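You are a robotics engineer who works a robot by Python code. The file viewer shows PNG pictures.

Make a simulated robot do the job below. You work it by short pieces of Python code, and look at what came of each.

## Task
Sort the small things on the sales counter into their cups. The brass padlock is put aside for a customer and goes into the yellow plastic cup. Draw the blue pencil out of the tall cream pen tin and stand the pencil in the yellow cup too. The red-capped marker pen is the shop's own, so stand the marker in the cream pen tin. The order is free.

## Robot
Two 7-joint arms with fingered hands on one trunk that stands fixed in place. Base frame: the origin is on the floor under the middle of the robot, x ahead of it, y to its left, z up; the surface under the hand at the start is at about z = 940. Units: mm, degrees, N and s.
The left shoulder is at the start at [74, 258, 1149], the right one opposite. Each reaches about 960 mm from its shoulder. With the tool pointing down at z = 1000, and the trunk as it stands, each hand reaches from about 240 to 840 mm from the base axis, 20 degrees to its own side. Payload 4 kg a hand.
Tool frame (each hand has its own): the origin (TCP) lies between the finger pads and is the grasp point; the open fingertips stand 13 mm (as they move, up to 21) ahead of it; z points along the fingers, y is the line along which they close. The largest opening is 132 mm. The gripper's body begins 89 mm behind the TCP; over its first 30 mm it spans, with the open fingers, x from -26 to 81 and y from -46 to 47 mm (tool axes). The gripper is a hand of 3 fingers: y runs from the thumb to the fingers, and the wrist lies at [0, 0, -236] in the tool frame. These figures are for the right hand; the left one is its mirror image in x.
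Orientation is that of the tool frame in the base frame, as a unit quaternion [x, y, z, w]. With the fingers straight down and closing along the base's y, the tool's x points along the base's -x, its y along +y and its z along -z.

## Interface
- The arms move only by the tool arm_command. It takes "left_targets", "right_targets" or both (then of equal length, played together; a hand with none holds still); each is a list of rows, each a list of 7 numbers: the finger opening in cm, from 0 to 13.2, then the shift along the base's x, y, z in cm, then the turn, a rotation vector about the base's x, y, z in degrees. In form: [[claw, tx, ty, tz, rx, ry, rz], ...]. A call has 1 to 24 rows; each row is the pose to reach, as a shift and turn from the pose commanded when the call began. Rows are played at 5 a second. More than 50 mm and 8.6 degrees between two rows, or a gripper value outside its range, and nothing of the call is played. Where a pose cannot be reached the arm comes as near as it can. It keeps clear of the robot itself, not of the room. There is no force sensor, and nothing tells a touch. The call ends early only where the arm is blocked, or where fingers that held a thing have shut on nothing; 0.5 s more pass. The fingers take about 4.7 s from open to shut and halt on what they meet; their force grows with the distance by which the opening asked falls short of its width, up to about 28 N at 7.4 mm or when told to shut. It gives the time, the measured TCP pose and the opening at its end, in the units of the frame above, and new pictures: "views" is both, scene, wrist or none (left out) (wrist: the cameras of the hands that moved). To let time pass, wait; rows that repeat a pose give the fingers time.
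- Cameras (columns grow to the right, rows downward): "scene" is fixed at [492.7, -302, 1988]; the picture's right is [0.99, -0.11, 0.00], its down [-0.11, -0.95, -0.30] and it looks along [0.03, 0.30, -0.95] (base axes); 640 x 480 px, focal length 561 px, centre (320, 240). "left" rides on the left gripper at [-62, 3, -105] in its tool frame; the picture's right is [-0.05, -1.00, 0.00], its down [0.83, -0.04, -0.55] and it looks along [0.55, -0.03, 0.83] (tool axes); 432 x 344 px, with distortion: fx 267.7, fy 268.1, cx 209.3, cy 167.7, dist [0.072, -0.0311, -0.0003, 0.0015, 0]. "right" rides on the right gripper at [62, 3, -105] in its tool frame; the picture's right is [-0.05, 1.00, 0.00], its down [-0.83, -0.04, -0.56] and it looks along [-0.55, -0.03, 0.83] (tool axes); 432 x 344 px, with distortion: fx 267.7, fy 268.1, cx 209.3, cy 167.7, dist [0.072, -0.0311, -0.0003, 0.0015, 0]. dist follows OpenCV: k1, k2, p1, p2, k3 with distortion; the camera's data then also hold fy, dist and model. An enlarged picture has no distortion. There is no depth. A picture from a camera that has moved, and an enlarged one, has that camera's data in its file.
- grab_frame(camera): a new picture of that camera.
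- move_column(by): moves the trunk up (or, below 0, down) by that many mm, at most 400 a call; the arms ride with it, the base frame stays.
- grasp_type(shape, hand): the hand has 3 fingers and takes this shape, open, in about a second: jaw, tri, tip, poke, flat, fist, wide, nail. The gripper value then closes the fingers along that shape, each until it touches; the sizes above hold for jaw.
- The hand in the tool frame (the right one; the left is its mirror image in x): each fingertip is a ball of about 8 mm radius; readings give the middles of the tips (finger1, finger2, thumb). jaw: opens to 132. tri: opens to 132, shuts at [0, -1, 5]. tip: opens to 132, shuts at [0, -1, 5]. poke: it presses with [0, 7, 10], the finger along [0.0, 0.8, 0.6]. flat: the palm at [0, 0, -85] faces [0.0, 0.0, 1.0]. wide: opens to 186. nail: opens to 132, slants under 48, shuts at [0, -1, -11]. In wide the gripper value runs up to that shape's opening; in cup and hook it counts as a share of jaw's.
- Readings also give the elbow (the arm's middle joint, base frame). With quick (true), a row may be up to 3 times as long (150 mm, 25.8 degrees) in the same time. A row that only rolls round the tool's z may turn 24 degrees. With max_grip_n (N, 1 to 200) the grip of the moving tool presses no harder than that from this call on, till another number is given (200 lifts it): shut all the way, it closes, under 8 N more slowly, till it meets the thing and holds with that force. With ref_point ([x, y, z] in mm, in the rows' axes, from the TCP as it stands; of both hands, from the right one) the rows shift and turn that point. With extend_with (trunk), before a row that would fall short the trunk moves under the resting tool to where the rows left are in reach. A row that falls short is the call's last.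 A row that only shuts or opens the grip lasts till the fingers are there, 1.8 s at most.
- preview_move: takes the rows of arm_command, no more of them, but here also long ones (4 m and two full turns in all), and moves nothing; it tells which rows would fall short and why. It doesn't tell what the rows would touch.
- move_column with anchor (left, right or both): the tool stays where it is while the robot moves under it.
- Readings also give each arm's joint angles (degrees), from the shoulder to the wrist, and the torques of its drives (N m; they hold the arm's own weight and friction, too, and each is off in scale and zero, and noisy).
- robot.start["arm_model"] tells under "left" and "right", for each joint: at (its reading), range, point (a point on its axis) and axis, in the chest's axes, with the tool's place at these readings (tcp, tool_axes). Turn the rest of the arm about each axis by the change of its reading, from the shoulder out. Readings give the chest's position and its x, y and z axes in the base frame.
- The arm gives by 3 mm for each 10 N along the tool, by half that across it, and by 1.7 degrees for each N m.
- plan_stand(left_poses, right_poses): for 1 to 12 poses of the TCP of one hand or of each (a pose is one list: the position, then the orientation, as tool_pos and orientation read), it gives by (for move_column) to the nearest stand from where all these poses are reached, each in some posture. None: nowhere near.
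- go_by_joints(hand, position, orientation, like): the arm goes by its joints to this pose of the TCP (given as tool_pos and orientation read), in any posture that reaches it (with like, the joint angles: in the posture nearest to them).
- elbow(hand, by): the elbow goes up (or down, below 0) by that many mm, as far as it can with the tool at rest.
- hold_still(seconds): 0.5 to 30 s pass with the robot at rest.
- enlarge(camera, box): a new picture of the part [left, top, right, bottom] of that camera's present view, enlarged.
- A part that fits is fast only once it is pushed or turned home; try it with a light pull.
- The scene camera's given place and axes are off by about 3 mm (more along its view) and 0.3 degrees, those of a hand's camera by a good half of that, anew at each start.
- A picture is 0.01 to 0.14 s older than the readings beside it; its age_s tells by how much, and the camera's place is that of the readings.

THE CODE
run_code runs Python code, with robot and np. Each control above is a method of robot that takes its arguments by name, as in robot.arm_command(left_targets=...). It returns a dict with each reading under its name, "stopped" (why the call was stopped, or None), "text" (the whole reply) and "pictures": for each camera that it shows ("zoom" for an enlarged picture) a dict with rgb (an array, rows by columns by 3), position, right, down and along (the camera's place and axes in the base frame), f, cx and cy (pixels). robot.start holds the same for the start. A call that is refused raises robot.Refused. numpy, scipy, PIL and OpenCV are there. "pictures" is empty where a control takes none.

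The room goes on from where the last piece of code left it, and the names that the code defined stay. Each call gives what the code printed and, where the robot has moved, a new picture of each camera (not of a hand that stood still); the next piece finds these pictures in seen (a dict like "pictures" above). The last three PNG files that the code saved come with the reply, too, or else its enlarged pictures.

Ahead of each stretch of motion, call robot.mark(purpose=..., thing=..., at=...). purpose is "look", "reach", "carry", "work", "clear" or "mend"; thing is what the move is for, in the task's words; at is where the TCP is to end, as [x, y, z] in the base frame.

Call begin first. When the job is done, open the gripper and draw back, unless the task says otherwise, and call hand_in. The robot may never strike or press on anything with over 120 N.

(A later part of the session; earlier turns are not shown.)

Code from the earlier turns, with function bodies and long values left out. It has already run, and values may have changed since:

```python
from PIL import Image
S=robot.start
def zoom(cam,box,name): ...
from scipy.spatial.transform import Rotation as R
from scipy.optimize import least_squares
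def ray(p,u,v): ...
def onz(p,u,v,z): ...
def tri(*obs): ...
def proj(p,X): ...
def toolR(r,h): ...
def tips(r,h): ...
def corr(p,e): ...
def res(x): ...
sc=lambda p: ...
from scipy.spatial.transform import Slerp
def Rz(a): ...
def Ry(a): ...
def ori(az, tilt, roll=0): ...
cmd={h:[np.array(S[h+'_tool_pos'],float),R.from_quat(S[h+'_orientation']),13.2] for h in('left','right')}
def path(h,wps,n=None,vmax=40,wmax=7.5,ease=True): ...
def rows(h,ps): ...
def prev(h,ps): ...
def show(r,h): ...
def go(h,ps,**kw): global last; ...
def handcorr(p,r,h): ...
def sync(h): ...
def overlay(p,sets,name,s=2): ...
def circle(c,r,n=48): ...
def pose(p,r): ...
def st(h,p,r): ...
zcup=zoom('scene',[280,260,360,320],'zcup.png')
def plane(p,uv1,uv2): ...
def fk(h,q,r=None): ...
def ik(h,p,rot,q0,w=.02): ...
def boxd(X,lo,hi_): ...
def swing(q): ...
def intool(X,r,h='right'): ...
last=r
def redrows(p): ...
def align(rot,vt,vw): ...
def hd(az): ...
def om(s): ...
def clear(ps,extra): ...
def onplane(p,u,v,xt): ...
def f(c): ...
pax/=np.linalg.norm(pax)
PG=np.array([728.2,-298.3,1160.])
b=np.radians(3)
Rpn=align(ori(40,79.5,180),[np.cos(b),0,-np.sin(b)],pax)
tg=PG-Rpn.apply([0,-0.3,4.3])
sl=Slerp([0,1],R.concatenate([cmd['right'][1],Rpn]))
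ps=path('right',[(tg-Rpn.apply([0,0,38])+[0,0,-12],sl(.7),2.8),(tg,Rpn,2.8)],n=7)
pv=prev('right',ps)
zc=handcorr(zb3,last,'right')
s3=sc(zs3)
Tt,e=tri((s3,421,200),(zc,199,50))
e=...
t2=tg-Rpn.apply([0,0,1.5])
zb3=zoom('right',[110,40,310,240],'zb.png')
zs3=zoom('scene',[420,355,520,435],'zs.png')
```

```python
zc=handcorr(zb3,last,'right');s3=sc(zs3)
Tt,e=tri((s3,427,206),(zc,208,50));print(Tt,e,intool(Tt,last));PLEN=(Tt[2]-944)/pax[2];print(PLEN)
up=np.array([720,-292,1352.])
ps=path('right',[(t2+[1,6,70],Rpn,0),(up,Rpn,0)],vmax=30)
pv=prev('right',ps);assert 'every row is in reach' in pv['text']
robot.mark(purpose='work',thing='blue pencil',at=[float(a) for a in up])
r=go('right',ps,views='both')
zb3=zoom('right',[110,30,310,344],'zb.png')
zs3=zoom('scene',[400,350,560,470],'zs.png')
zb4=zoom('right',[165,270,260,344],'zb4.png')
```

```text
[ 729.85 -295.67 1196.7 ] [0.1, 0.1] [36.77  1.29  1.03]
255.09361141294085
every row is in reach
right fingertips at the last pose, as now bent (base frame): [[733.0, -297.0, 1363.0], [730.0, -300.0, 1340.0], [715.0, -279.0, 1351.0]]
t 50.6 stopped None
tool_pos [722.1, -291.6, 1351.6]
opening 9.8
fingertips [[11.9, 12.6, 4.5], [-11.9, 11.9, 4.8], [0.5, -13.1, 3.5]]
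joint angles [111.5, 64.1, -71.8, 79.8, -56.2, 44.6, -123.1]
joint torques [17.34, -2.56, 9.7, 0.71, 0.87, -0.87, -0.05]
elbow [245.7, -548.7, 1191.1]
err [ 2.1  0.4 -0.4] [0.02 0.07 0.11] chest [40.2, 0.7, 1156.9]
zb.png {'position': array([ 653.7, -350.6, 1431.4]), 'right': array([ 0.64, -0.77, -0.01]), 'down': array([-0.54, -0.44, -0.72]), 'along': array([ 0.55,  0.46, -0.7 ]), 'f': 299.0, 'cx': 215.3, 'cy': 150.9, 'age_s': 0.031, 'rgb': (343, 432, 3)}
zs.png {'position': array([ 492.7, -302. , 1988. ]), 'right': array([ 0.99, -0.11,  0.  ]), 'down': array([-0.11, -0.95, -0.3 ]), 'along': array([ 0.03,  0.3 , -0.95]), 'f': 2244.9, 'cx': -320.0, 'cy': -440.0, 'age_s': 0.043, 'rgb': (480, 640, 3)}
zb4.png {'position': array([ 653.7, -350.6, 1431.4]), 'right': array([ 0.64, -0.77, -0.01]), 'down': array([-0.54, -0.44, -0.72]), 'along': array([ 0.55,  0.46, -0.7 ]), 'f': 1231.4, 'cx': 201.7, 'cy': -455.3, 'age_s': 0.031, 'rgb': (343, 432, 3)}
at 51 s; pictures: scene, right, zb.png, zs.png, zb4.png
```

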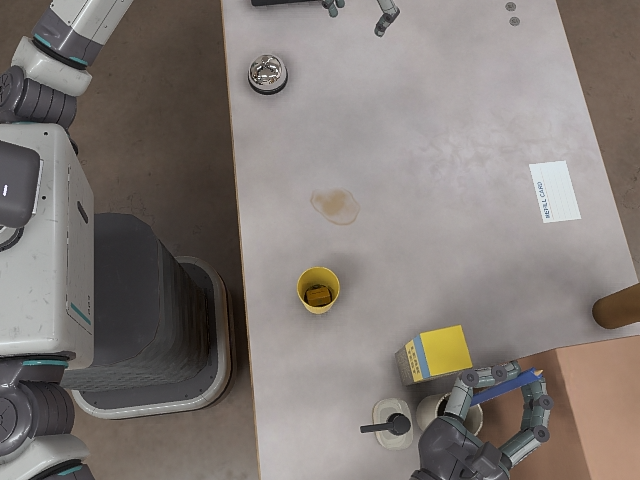

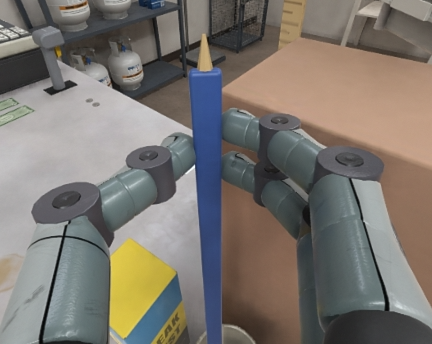

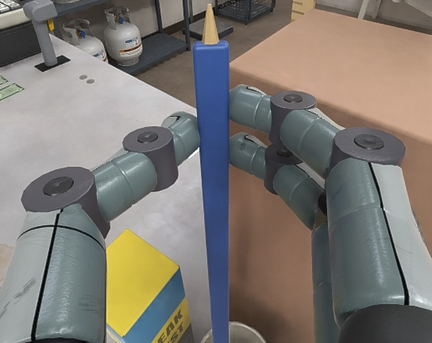

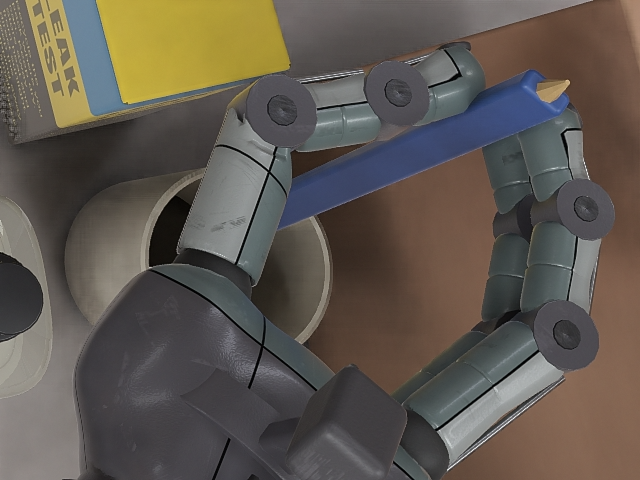

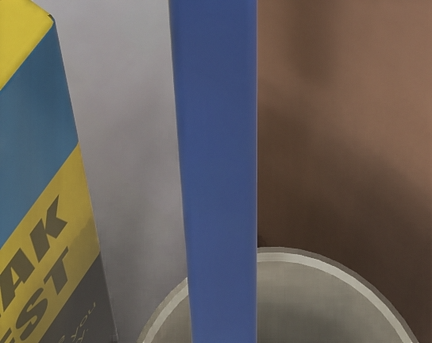

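```python
zc=handcorr(zb3,last,'right');s3=sc(zs3)
Tt,e=tri((s3,545,93),(zc,211,43));PT=intool(Tt,last);print(PT,e)
n1=plane(s3,(545,93),(290,203));n2=plane(zc,(211,43),(221,340));a_=np.cross(n1,n2);a_/=np.linalg.norm(a_)*np.sign(a_[2]);print(a_,np.degrees(np.arccos(abs(n1@n2))))
pd=(a_+pax)/2;pd/=np.linalg.norm(pd);pd=pd@toolR(last,'right');PB=PT-255*pd;print(pd,PB)
def op(az,lean,laz):return align(ori(az,82,180),pd,hd(laz)*np.tan(np.radians(lean))+[0,0,1])
W=[([632,-311,1142],op(50,6,65)),([560,-215,1122],op(68,5,80)),([520.5,-76,1066],op(86,3,95))]
ps=path('right',[(np.array(b_)-r_.apply(PB),r_,0) for b_,r_ in W],vmax=34)
print(len(ps),clear(ps,np.linspace(PT,PB,12)))
pv=prev('right',ps);assert 'every row is in reach' in pv['text'] and clear(ps,np.linspace(PT,PB,12))['box'][1]>22
robot.mark(purpose='carry',thing='blue pencil',at=[519,-51,1165])
r=go('right',ps,views='both')
zs3=zoom('scene',[265,225,375,335],'zs.png')
zl=zoom('left',[255,250,355,344],'zl.png')
zb4=zoom('right',[165,270,260,344],'zb4.png')
```

```text
[37.9   1.85 -1.16] [0.7, 0.7]
[0.09 0.1  0.99] 26.460369986047205
[ 1.    0.01 -0.05] [-216.74   -1.01   12.12]
13 {'cup': (222, 25), 'soap': (168, 22), 'box': (125, 36), 'carton': (32, 61), 'tin': (133, 0)}
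every row is in reach
right fingertips at the last pose, as now bent (base frame): [[531.0, -60.0, 1294.0], [530.0, -62.0, 1271.0], [505.0, -60.0, 1282.0]]
t 54.1 stopped None
tool_pos [518.1, -64.2, 1283.7]
opening 9.8
fingertips [[11.9, 12.6, 4.5], [-11.9, 11.9, 4.8], [0.5, -13.1, 3.5]]
joint angles [92.7, 60.6, -64.3, 107.7, -26.8, 46.0, -148.1]
joint torques [15.72, 1.05, 9.96, 0.55, 1.03, -0.47, -0.12]
elbow [264.4, -538.5, 1138.7]
err [0.07 1.2  0.89] [ 0.02 -0.02 -0.13] chest [39.9, 1.1, 1157.4]
zs.png {'position': array([ 492.7, -302. , 1988. ]), 'right': array([ 0.99, -0.11,  0.  ]), 'down': array([-0.11, -0.95, -0.3 ]), 'along': array([ 0.03,  0.3 , -0.95]), 'f': 2449.0, 'cx': 320.0, 'cy': 65.5, 'age_s': 0.07, 'rgb': (480, 640, 3)}
zl.png {'position': array([ 676.3,  379.4, 1297.3]), 'right': array([ 0.8, -0.6, -0. ]), 'down': array([-0.5 , -0.66,  0.56]), 'along': array([-0.34, -0.44, -0.83]), 'f': 1004.5, 'cx': -133.9, 'cy': -301.2, 'age_s': 0.052, 'rgb': (343, 432, 3)}
zb4.png {'position': array([ 513.9, -161.4, 1355.6]), 'right': array([ 1.  , -0.08, -0.03]), 'down': array([-0.07, -0.63, -0.77]), 'along': array([ 0.04,  0.77, -0.64]), 'f': 1231.4, 'cx': 201.7, 'cy': -455.3, 'age_s': 0.025, 'rgb': (343, 432, 3)}
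at 54 s; pictures: scene, right, zs.png, zl.png, zb4.png
```

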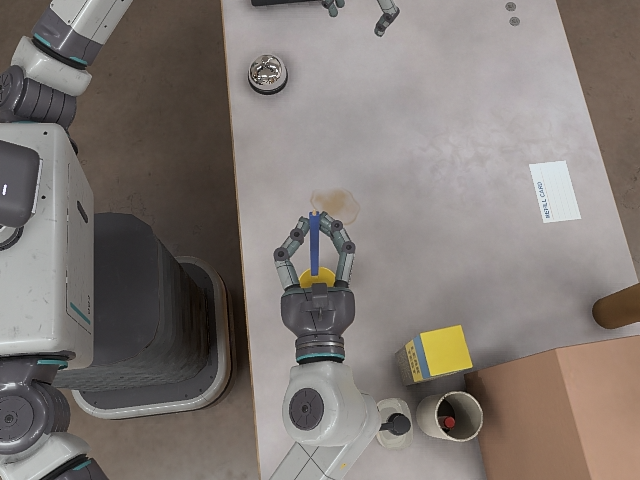

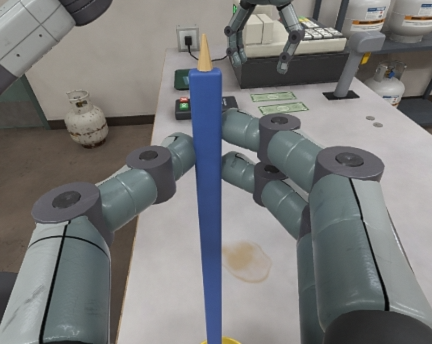

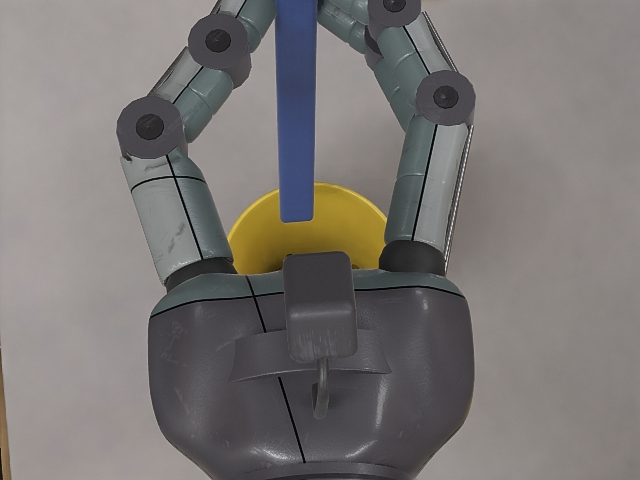

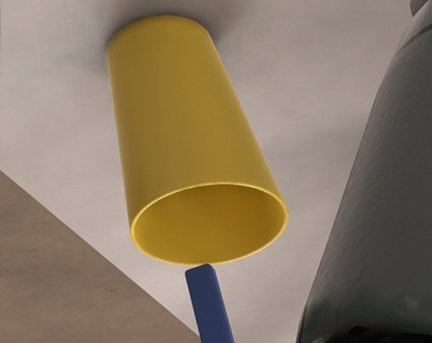

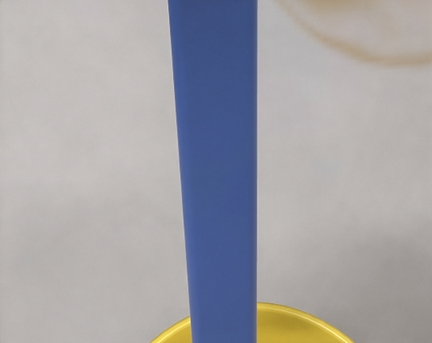

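```python
zlc=handcorr(zl,last,'left');s3=sc(zs3)
# bottom edge on the -y side: seen by the scene camera, and the farthest edge for the left camera
B,e=tri((s3,297,219.5),(zlc,199,268));print(B,e,intool(B,last))
obs=[(sc(zcup),[(136,222),(478,222),(307,52),(307,386)]),(zlc,[(130,232),(289,214),(222,182),(195,267),(155,197),(270,245),(150,259),(270,190)]),(handcorr(zb4,last,'right'),[(270,302),(185,319),(340,332)])]
def f(c):return np.array([np.linalg.norm(onz(p,u,v,c[2])[:2]-c[:2])-c[3] for p,uv in obs for u,v in uv])
s_=least_squares(f,[522,-93,1041,36]);print(s_.x,s_.fun)
overlay(zlc,[(circle([521.6,-93,1041],36.7),(255,0,0)),(np.array(last['right_tool_pos'])+np.linspace(PB,PT,30)@toolR(last,'right').T,(0,255,0))],'o1.png')
```

```text
[ 517.29  -77.26 1065.72] [0.1, 0.1] [-218.13   -4.18    9.48]
[ 521.9   -92.03 1041.84   37.23] [-0.29 -0.61 -1.49  0.31 -0.76 -0.09 -0.44  0.25  0.72 -0.27  0.4   0.5   1.    0.18  0.6 ]
at 54 s; pictures: o1.png
```

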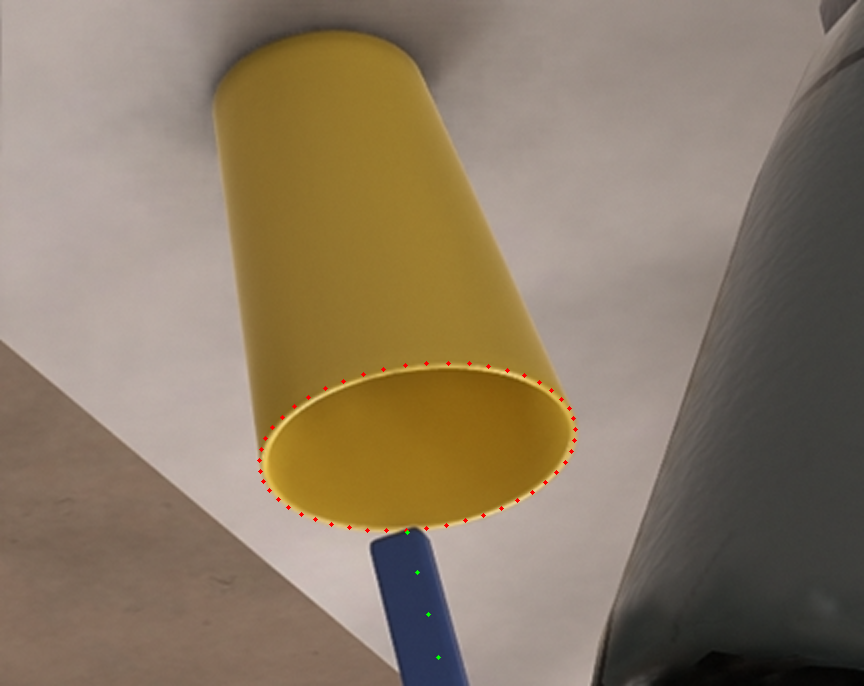

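```python
PB=intool([517.4,-75.2,1066.3],last);pd=(PT-PB)/np.linalg.norm(PT-PB);print(PB,pd)
def wristpts(q):
    p,M,pp=fk('right',q);w=pp[5];fa=w-pp[4];fa/=np.linalg.norm(fa);n=np.cross(M[:,2],fa);n/=np.linalg.norm(n);s=np.cross(n,fa)
    t=np.linspace(0,2*np.pi,36);disc=w+92*n+50*(np.outer(np.cos(t),fa)+np.outer(np.sin(t),s))
    arm=np.array([w+92*n-l*fa+k*45*s for l in range(0,200,20) for k in(-1,0,1)])
    return np.r_[disc,arm]+[4.5,0,-2]
qn=np.array(last['right_joint angles'])
overlay(sc(seen['scene']),[(wristpts(qn),(255,0,0))],'o1.png')
spout=np.linspace([555,-329,1114],[630,-329,1114],16)
for az in(86,80,74,68):
    r_=op(az,6.5,95);p=np.array([519.7,-73.5,950])-r_.apply(PB);q,e=ik('right',p,r_,qn);X=wristpts(q)
    print(az,p,q.round(0),X[:,2].min().round(),np.linalg.norm(X[:,None]-spout[None],axis=2).min().round())
```

```text
[-217.34   -4.2    11.47] [ 1.    0.02 -0.05]
86 [ 516.55  -49.6  1166.34] [  81.   62.  -68.  112.  -30.   42. -160.] 1045.0 14.0
80 [ 516.49  -49.49 1166.33] [  81.   65.  -68.  116.  -33.   34. -157.] 1052.0 32.0
74 [ 516.44  -49.38 1166.31] [  83.   68.  -70.  120.  -37.   27. -151.] 1065.0 51.0
68 [ 516.4   -49.26 1166.3 ] [  87.   70.  -74.  124.  -44.   20. -143.] 1091.0 60.0
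at 54 s; pictures: o1.png
```

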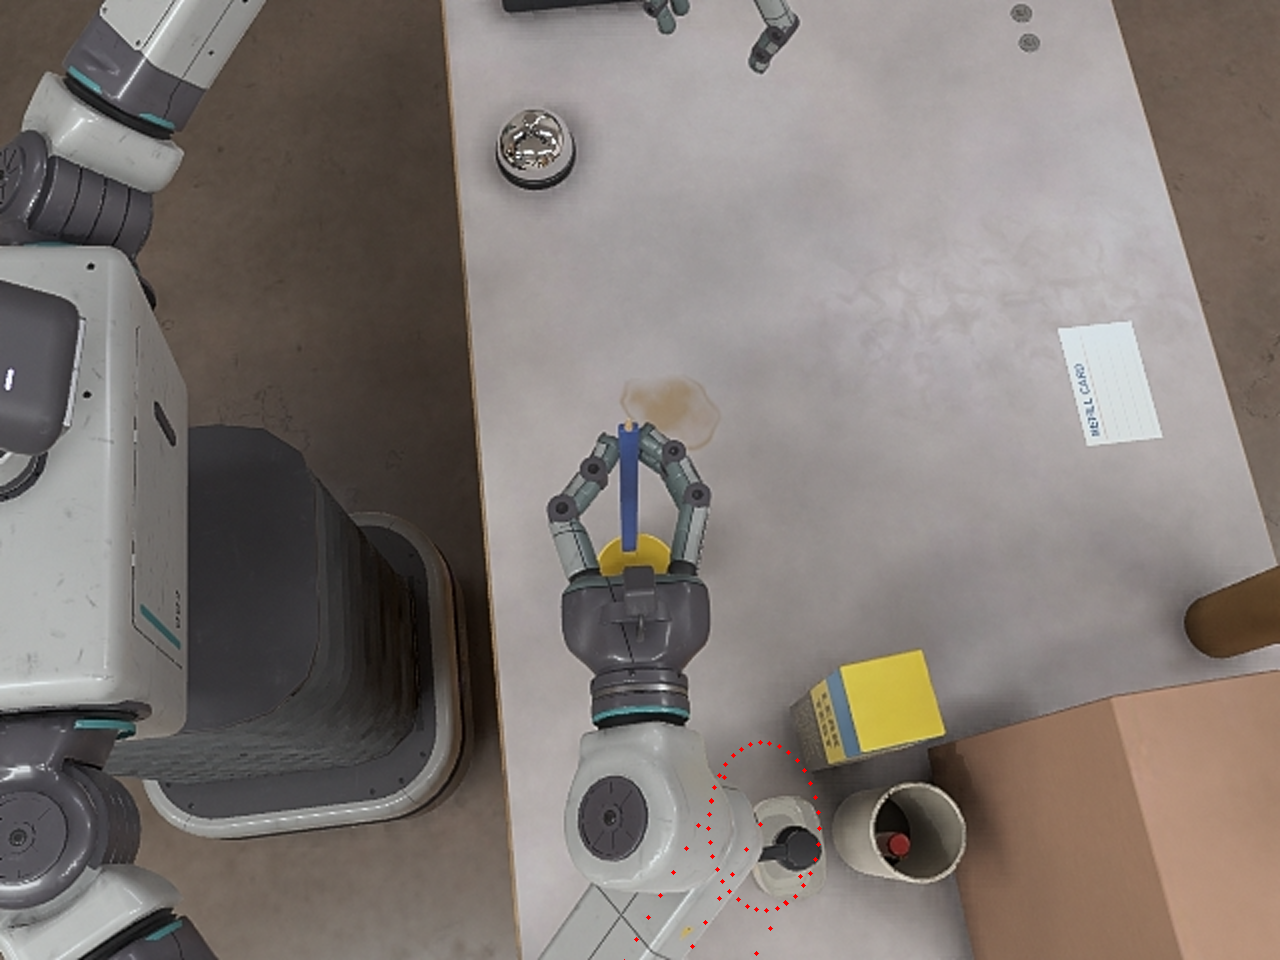

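```python
W=[([519.8,-73.5,1020],op(77,4,95)),([519.6,-72,978],op(75,5,95))]
ps=path('right',[(np.array(b_)-r_.apply(PB),r_,0) for b_,r_ in W],vmax=18)
pv=prev('right',ps);assert 'every row is in reach' in pv['text']
r=go('right',ps,views='both')
zs3=zoom('scene',[280,255,360,320],'zs.png')
Bp=np.array(r['right_tool_pos'])+toolR(r,'right')@PB;print(Bp,proj(sc(zs3),Bp+[0,-3,0]))
Image.fromarray((255*(zs3['rgb']/255.)**.6).astype(np.uint8)).save('zs.png')
zl=zoom('left',[255,250,355,344],'zl.png')
zb4=zoom('right',[165,270,260,344],'zb4.png')
```

```text
every row is in reach
right fingertips at the last pose, as now bent (base frame): [[530.0, -50.0, 1207.0], [530.0, -53.0, 1183.0], [505.0, -46.0, 1194.0]]
t 55.9 stopped None
tool_pos [517.1, -53.4, 1194.1]
opening 9.8
fingertips [[11.9, 12.6, 4.5], [-11.9, 11.9, 4.8], [0.5, -13.1, 3.5]]
joint angles [85.3, 67.6, -68.6, 119.7, -35.1, 29.0, -149.6]
joint torques [14.7, 1.28, 9.37, 0.76, 0.78, -0.58, -0.06]
elbow [227.2, -561.4, 1115.6]
err [ 0.26  0.15 -0.78] [0.21 0.21 0.19] chest [39.9, 1.0, 1156.7]
zs.png {'position': array([ 492.7, -302. , 1988. ]), 'right': array([ 0.99, -0.11,  0.  ]), 'down': array([-0.11, -0.95, -0.3 ]), 'along': array([ 0.03,  0.3 , -0.95]), 'f': 4144.5, 'cx': 320.0, 'cy': -110.8, 'age_s': 0.067, 'rgb': (480, 640, 3)}
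[519.12 -71.06 977.15] [[288.45 221.89]]
zl.png {'position': array([ 676.1,  379.1, 1297.5]), 'right': array([ 0.8, -0.6, -0. ]), 'down': array([-0.5 , -0.66,  0.56]), 'along': array([-0.34, -0.44, -0.83]), 'f': 1004.5, 'cx': -133.9, 'cy': -301.2, 'age_s': 0.049, 'rgb': (343, 432, 3)}
zb4.png {'position': array([ 494.5, -145.5, 1269.7]), 'right': array([ 0.97, -0.26, -0.  ]), 'down': array([-0.17, -0.63, -0.75]), 'along': array([ 0.19,  0.73, -0.66]), 'f': 1231.4, 'cx': 201.7, 'cy': -455.3, 'age_s': 0.055, 'rgb': (343, 432, 3)}
at 56 s; pictures: scene, right, zs.png, zl.png, zb4.png
```

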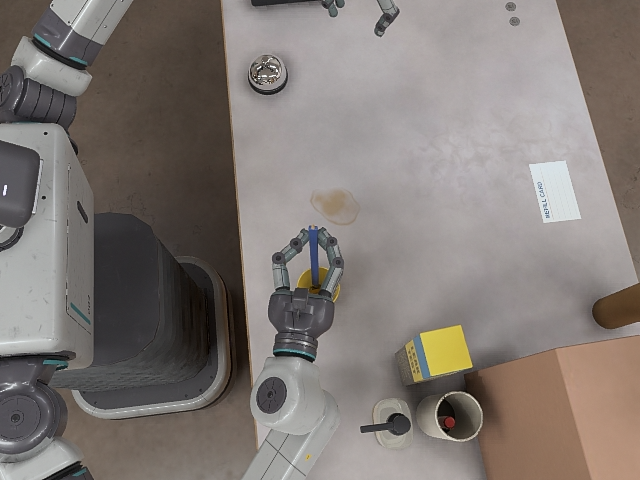

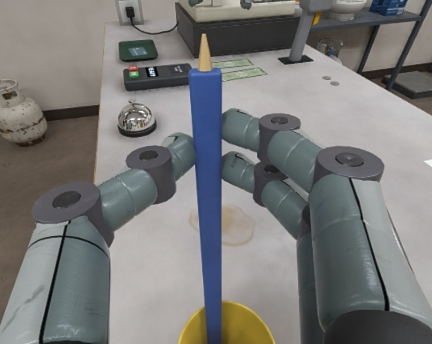

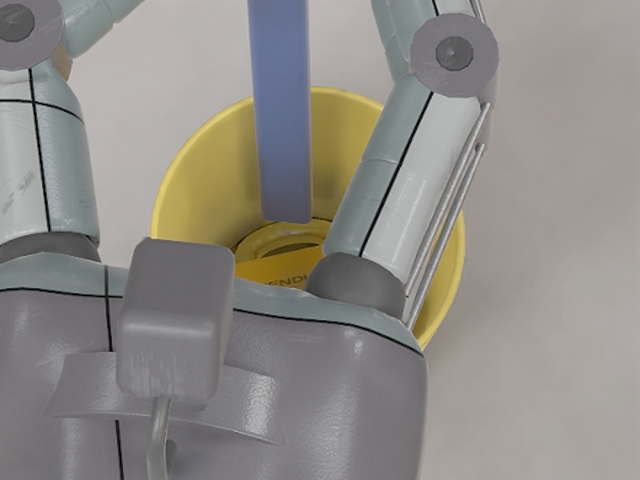

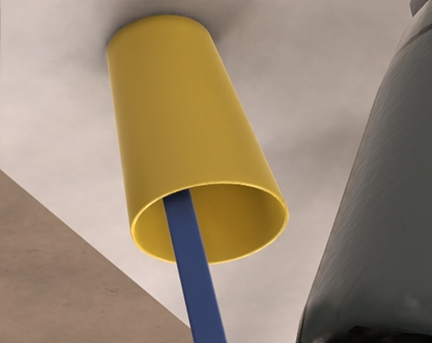

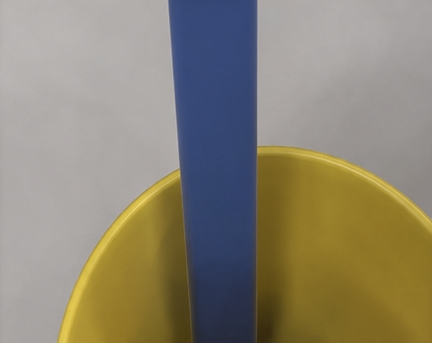

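```python
W=[([519.9,-73.5,963],op(75,6,95)),([520.2,-76.2,950],op(75,7.8,95))]
ps=path('right',[(np.array(b_)-r_.apply(PB),r_,0) for b_,r_ in W],n=5)
r=go('right',ps,views='both')
zs3=zoom('scene',[280,255,360,320],'zs.png')
Bp=np.array(r['right_tool_pos'])+toolR(r,'right')@PB;print(Bp,proj(sc(zs3),Bp+[0,-3,0]))
Image.fromarray((255*(zs3['rgb']/255.)**.6).astype(np.uint8)).save('zs.png')
zl=zoom('left',[255,250,355,344],'zl.png')
zb4=zoom('right',[165,270,260,344],'zb4.png')
```

```text
t 57.4 stopped None
tool_pos [516.5, -46.8, 1167.6]
opening 9.8
fingertips [[11.9, 12.6, 4.5], [-11.9, 11.9, 4.8], [0.5, -13.1, 3.5]]
joint angles [84.8, 67.2, -70.4, 119.8, -38.9, 28.9, -149.1]
joint torques [13.11, 1.73, 8.35, 0.84, 0.37, -0.02, -0.08]
elbow [229.2, -557.2, 1110.4]
err [-0.02  0.42  1.89] [ 0.16 -0.   -0.02] chest [39.9, -0.1, 1156.2]
zs.png {'position': array([ 492.7, -302. , 1988. ]), 'right': array([ 0.99, -0.11,  0.  ]), 'down': array([-0.11, -0.95, -0.3 ]), 'along': array([ 0.03,  0.3 , -0.95]), 'f': 4144.5, 'cx': 320.0, 'cy': -110.8, 'age_s': 0.047, 'rgb': (480, 640, 3)}
[520.18 -75.19 951.81] [[294.67 259.37]]
zl.png {'position': array([ 675.8,  379.4, 1297.6]), 'right': array([ 0.8, -0.6, -0. ]), 'down': array([-0.5 , -0.66,  0.56]), 'along': array([-0.34, -0.44, -0.83]), 'f': 1004.5, 'cx': -133.9, 'cy': -301.2, 'age_s': 0.03, 'rgb': (343, 432, 3)}
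zb4.png {'position': array([ 493.6, -135.6, 1246.4]), 'right': array([ 0.97, -0.26,  0.02]), 'down': array([-0.17, -0.67, -0.72]), 'along': array([ 0.2 ,  0.69, -0.69]), 'f': 1231.4, 'cx': 201.7, 'cy': -455.3, 'age_s': 0.036, 'rgb': (343, 432, 3)}
at 57 s; pictures: scene, right, zs.png, zl.png, zb4.png
```

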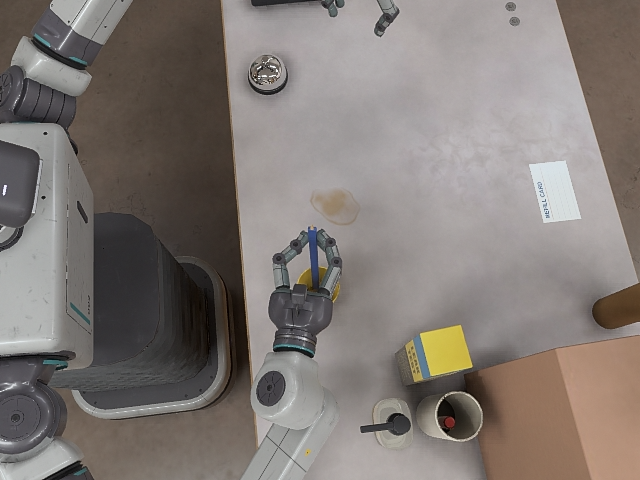

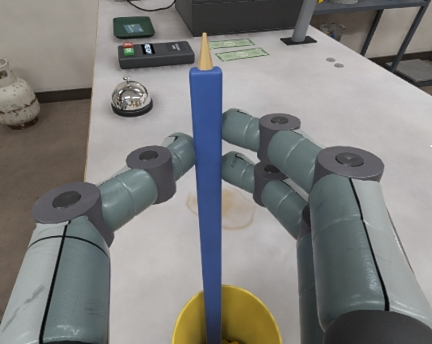

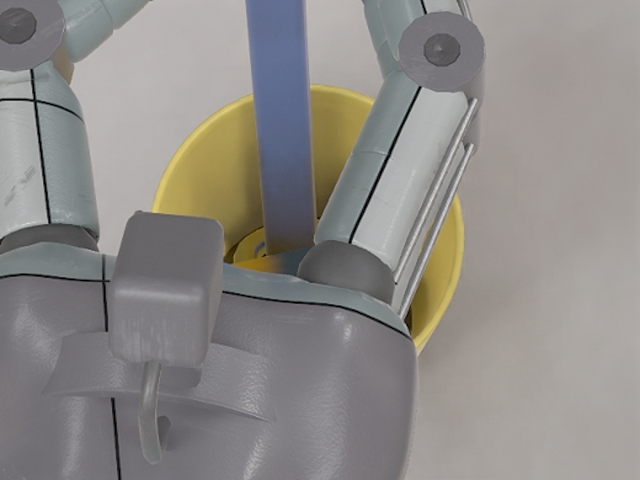

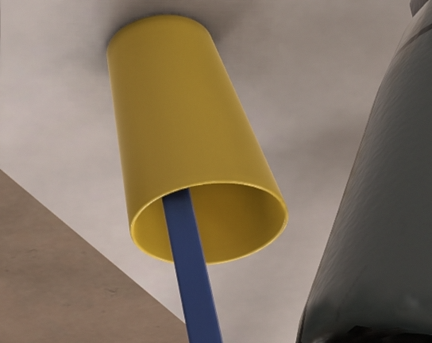

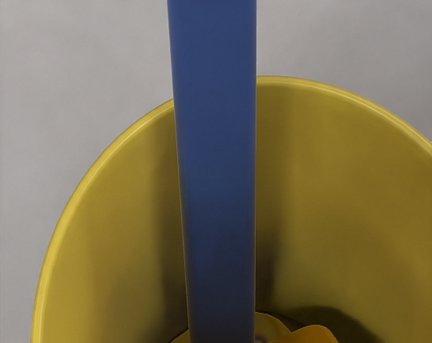

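```python
Rr=cmd['right'][1];p0=cmd['right'][0].copy()
end=np.array([470,-175,1250.])
robot.mark(purpose='clear',thing='blue pencil',at=[float(a) for a in end])
r=go('right',[(p0,Rr,3.6)],views='both')
zs3=zoom('scene',[260,205,380,325],'zs.png')
zl=zoom('left',[255,250,355,344],'zl.png')
```

```text
t 58.7 stopped None
tool_pos [516.8, -47.5, 1165.7]
opening 35.2
fingertips [[12.1, 25.4, 4.9], [-12.3, 25.6, 5.9], [-0.1, -27.1, 3.6]]
joint angles [84.8, 67.2, -70.5, 119.8, -39.0, 28.9, -149.2]
joint torques [14.08, 1.88, 10.01, 1.0, 0.83, -0.53, -0.08]
elbow [229.2, -557.2, 1110.4]
err [ 0.28 -0.28 -0.01] [0.04 0.02 0.09] chest [40.2, -0.1, 1156.1]
zs.png {'position': array([ 492.7, -302. , 1988. ]), 'right': array([ 0.99, -0.11,  0.  ]), 'down': array([-0.11, -0.95, -0.3 ]), 'along': array([ 0.03,  0.3 , -0.95]), 'f': 2244.9, 'cx': 320.0, 'cy': 140.0, 'age_s': 0.062, 'rgb': (480, 640, 3)}
zl.png {'position': array([ 676.1,  379.3, 1297.5]), 'right': array([ 0.8, -0.6, -0. ]), 'down': array([-0.5 , -0.66,  0.56]), 'along': array([-0.34, -0.44, -0.83]), 'f': 1004.5, 'cx': -133.9, 'cy': -301.2, 'age_s': 0.044, 'rgb': (343, 432, 3)}
at 59 s; pictures: scene, right, zs.png, zl.png
```

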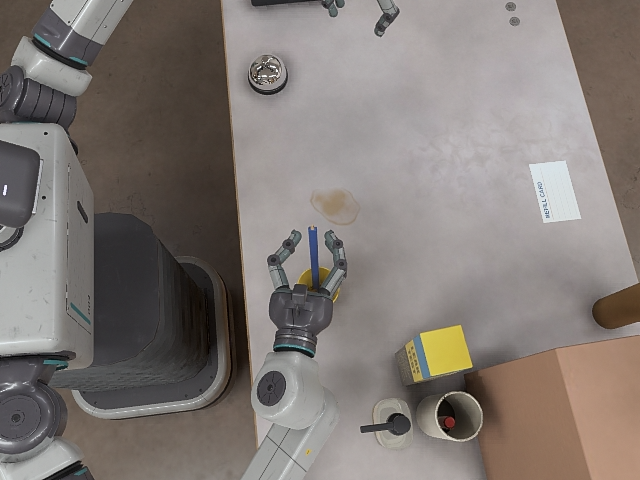

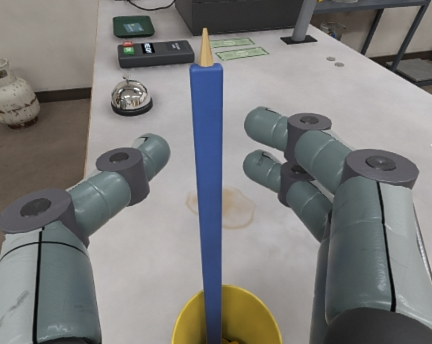

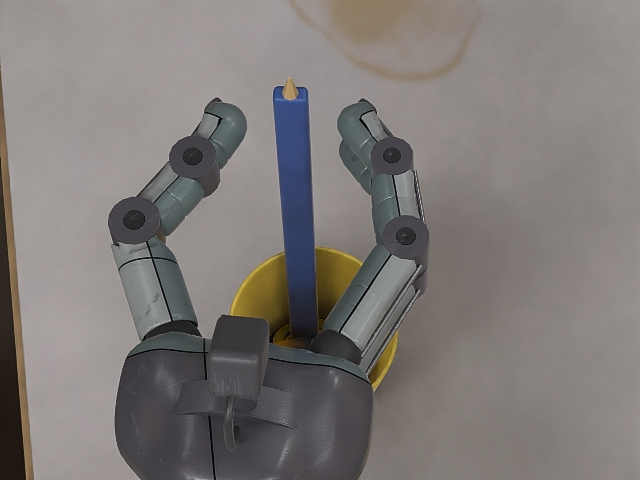

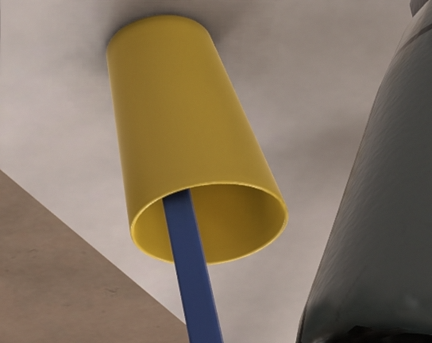

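```python
end=np.array([450,-190,1270.])
ps=path('right',[(p0-Rr.apply([0,0,40])+[0,0,12],Rr,5.0),(end,ori(55,75,180),8.0)],vmax=28)
pv=prev('right',ps);assert 'every row is in reach' in pv['text']
q=np.array(last['right_joint angles']);dm=[]
for p,r_,_ in ps:
    q,e=ik('right',p,r_,q);dm.append(round(np.linalg.norm(wristpts(q)[:,None]-spout[None],axis=2).min()))
print(dm);assert min(dm)>35
robot.mark(purpose='clear',thing='blue pencil',at=[float(a) for a in end])
r=go('right',ps,views='both')
z_a=zoom('scene',[260,215,380,325],'za.png')
z_b=zoom('scene',[350,310,510,470],'zb.png')
a=S['pictures']['scene']['rgb'].astype(int);b=r['pictures']['scene']['rgb'].astype(int)
Image.fromarray(np.clip(abs(a-b)*3,0,255).astype(np.uint8)).save('d.png')
```

```text
every row is in reach
right fingertips at the last pose, as now bent (base frame): [[476.0, -198.0, 1280.0], [473.0, -203.0, 1257.0], [430.0, -171.0, 1269.0]]
[52, 54, 66, 90, 120, 154, 188, 217, 231]
t 61.6 stopped None
tool_pos [449.0, -187.5, 1269.0]
opening 78.2
fingertips [[11.7, 48.3, 4.9], [-12.4, 47.6, 5.1], [-0.4, -49.2, 4.3]]
joint angles [97.3, 96.6, -58.9, 130.4, -43.6, 39.3, -116.8]
joint torques [5.78, 0.55, 7.67, -2.55, 0.91, -0.76, -0.18]
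elbow [63.5, -602.8, 1167.6]
err [-1.   2.5 -1. ] [-0.05  0.07 -0.23] chest [38.5, 0.1, 1156.8]
za.png {'position': array([ 492.7, -302. , 1988. ]), 'right': array([ 0.99, -0.11,  0.  ]), 'down': array([-0.11, -0.95, -0.3 ]), 'along': array([ 0.03,  0.3 , -0.95]), 'f': 2449.0, 'cx': 320.0, 'cy': 109.1, 'age_s': 0.09, 'rgb': (480, 640, 3)}
zb.png {'position': array([ 492.7, -302. , 1988. ]), 'right': array([ 0.99, -0.11,  0.  ]), 'down': array([-0.11, -0.95, -0.3 ]), 'along': array([ 0.03,  0.3 , -0.95]), 'f': 1683.7, 'cx': -10.0, 'cy': -210.0, 'age_s': 0.09, 'rgb': (480, 640, 3)}
at 62 s; pictures: scene, right, za.png, zb.png, d.png
```

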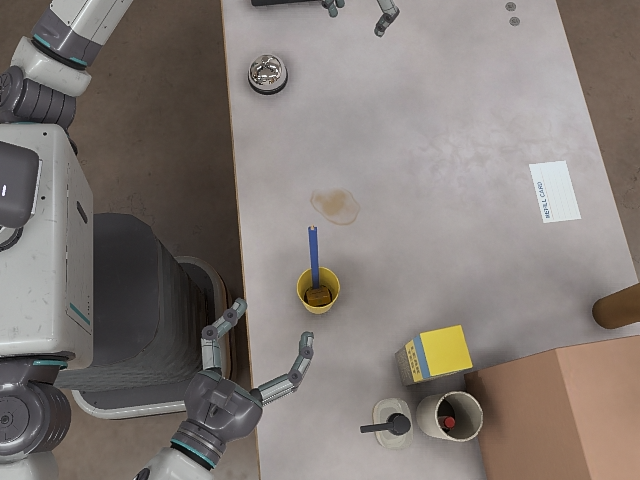

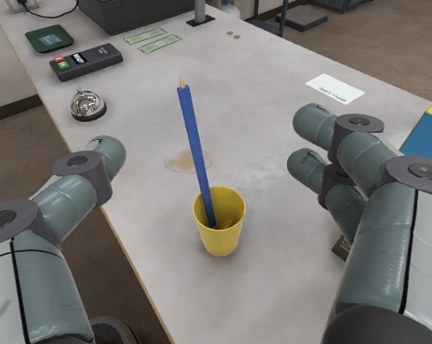

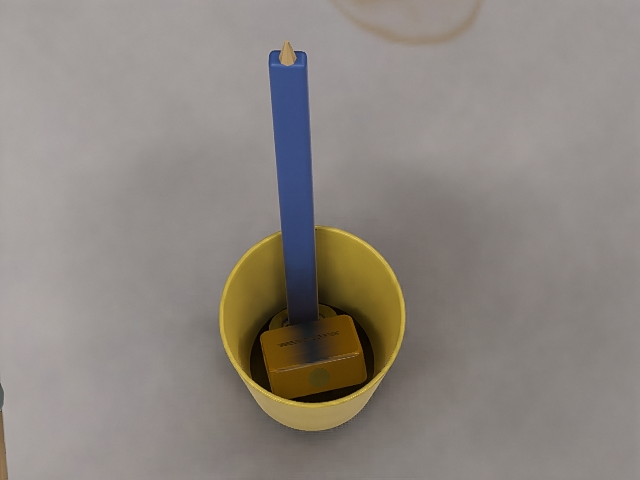

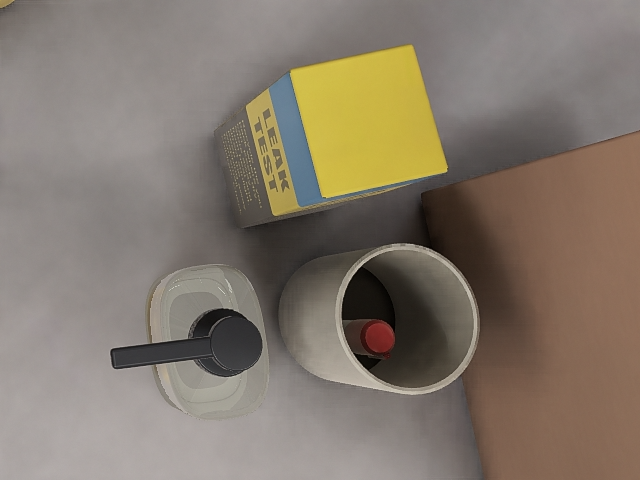

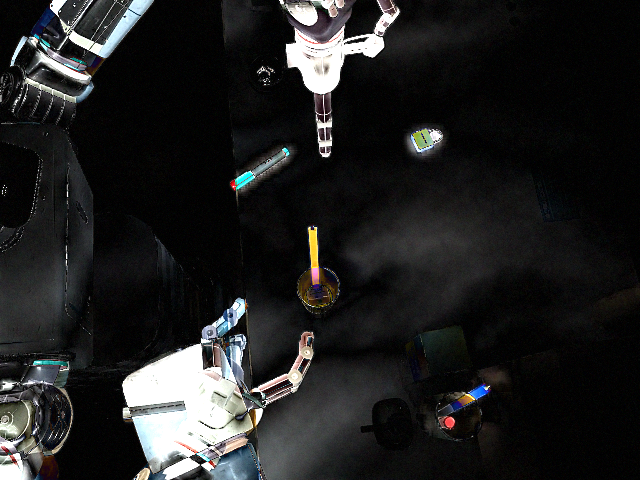

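Request:
hand_in()

```text
Handed in.
```

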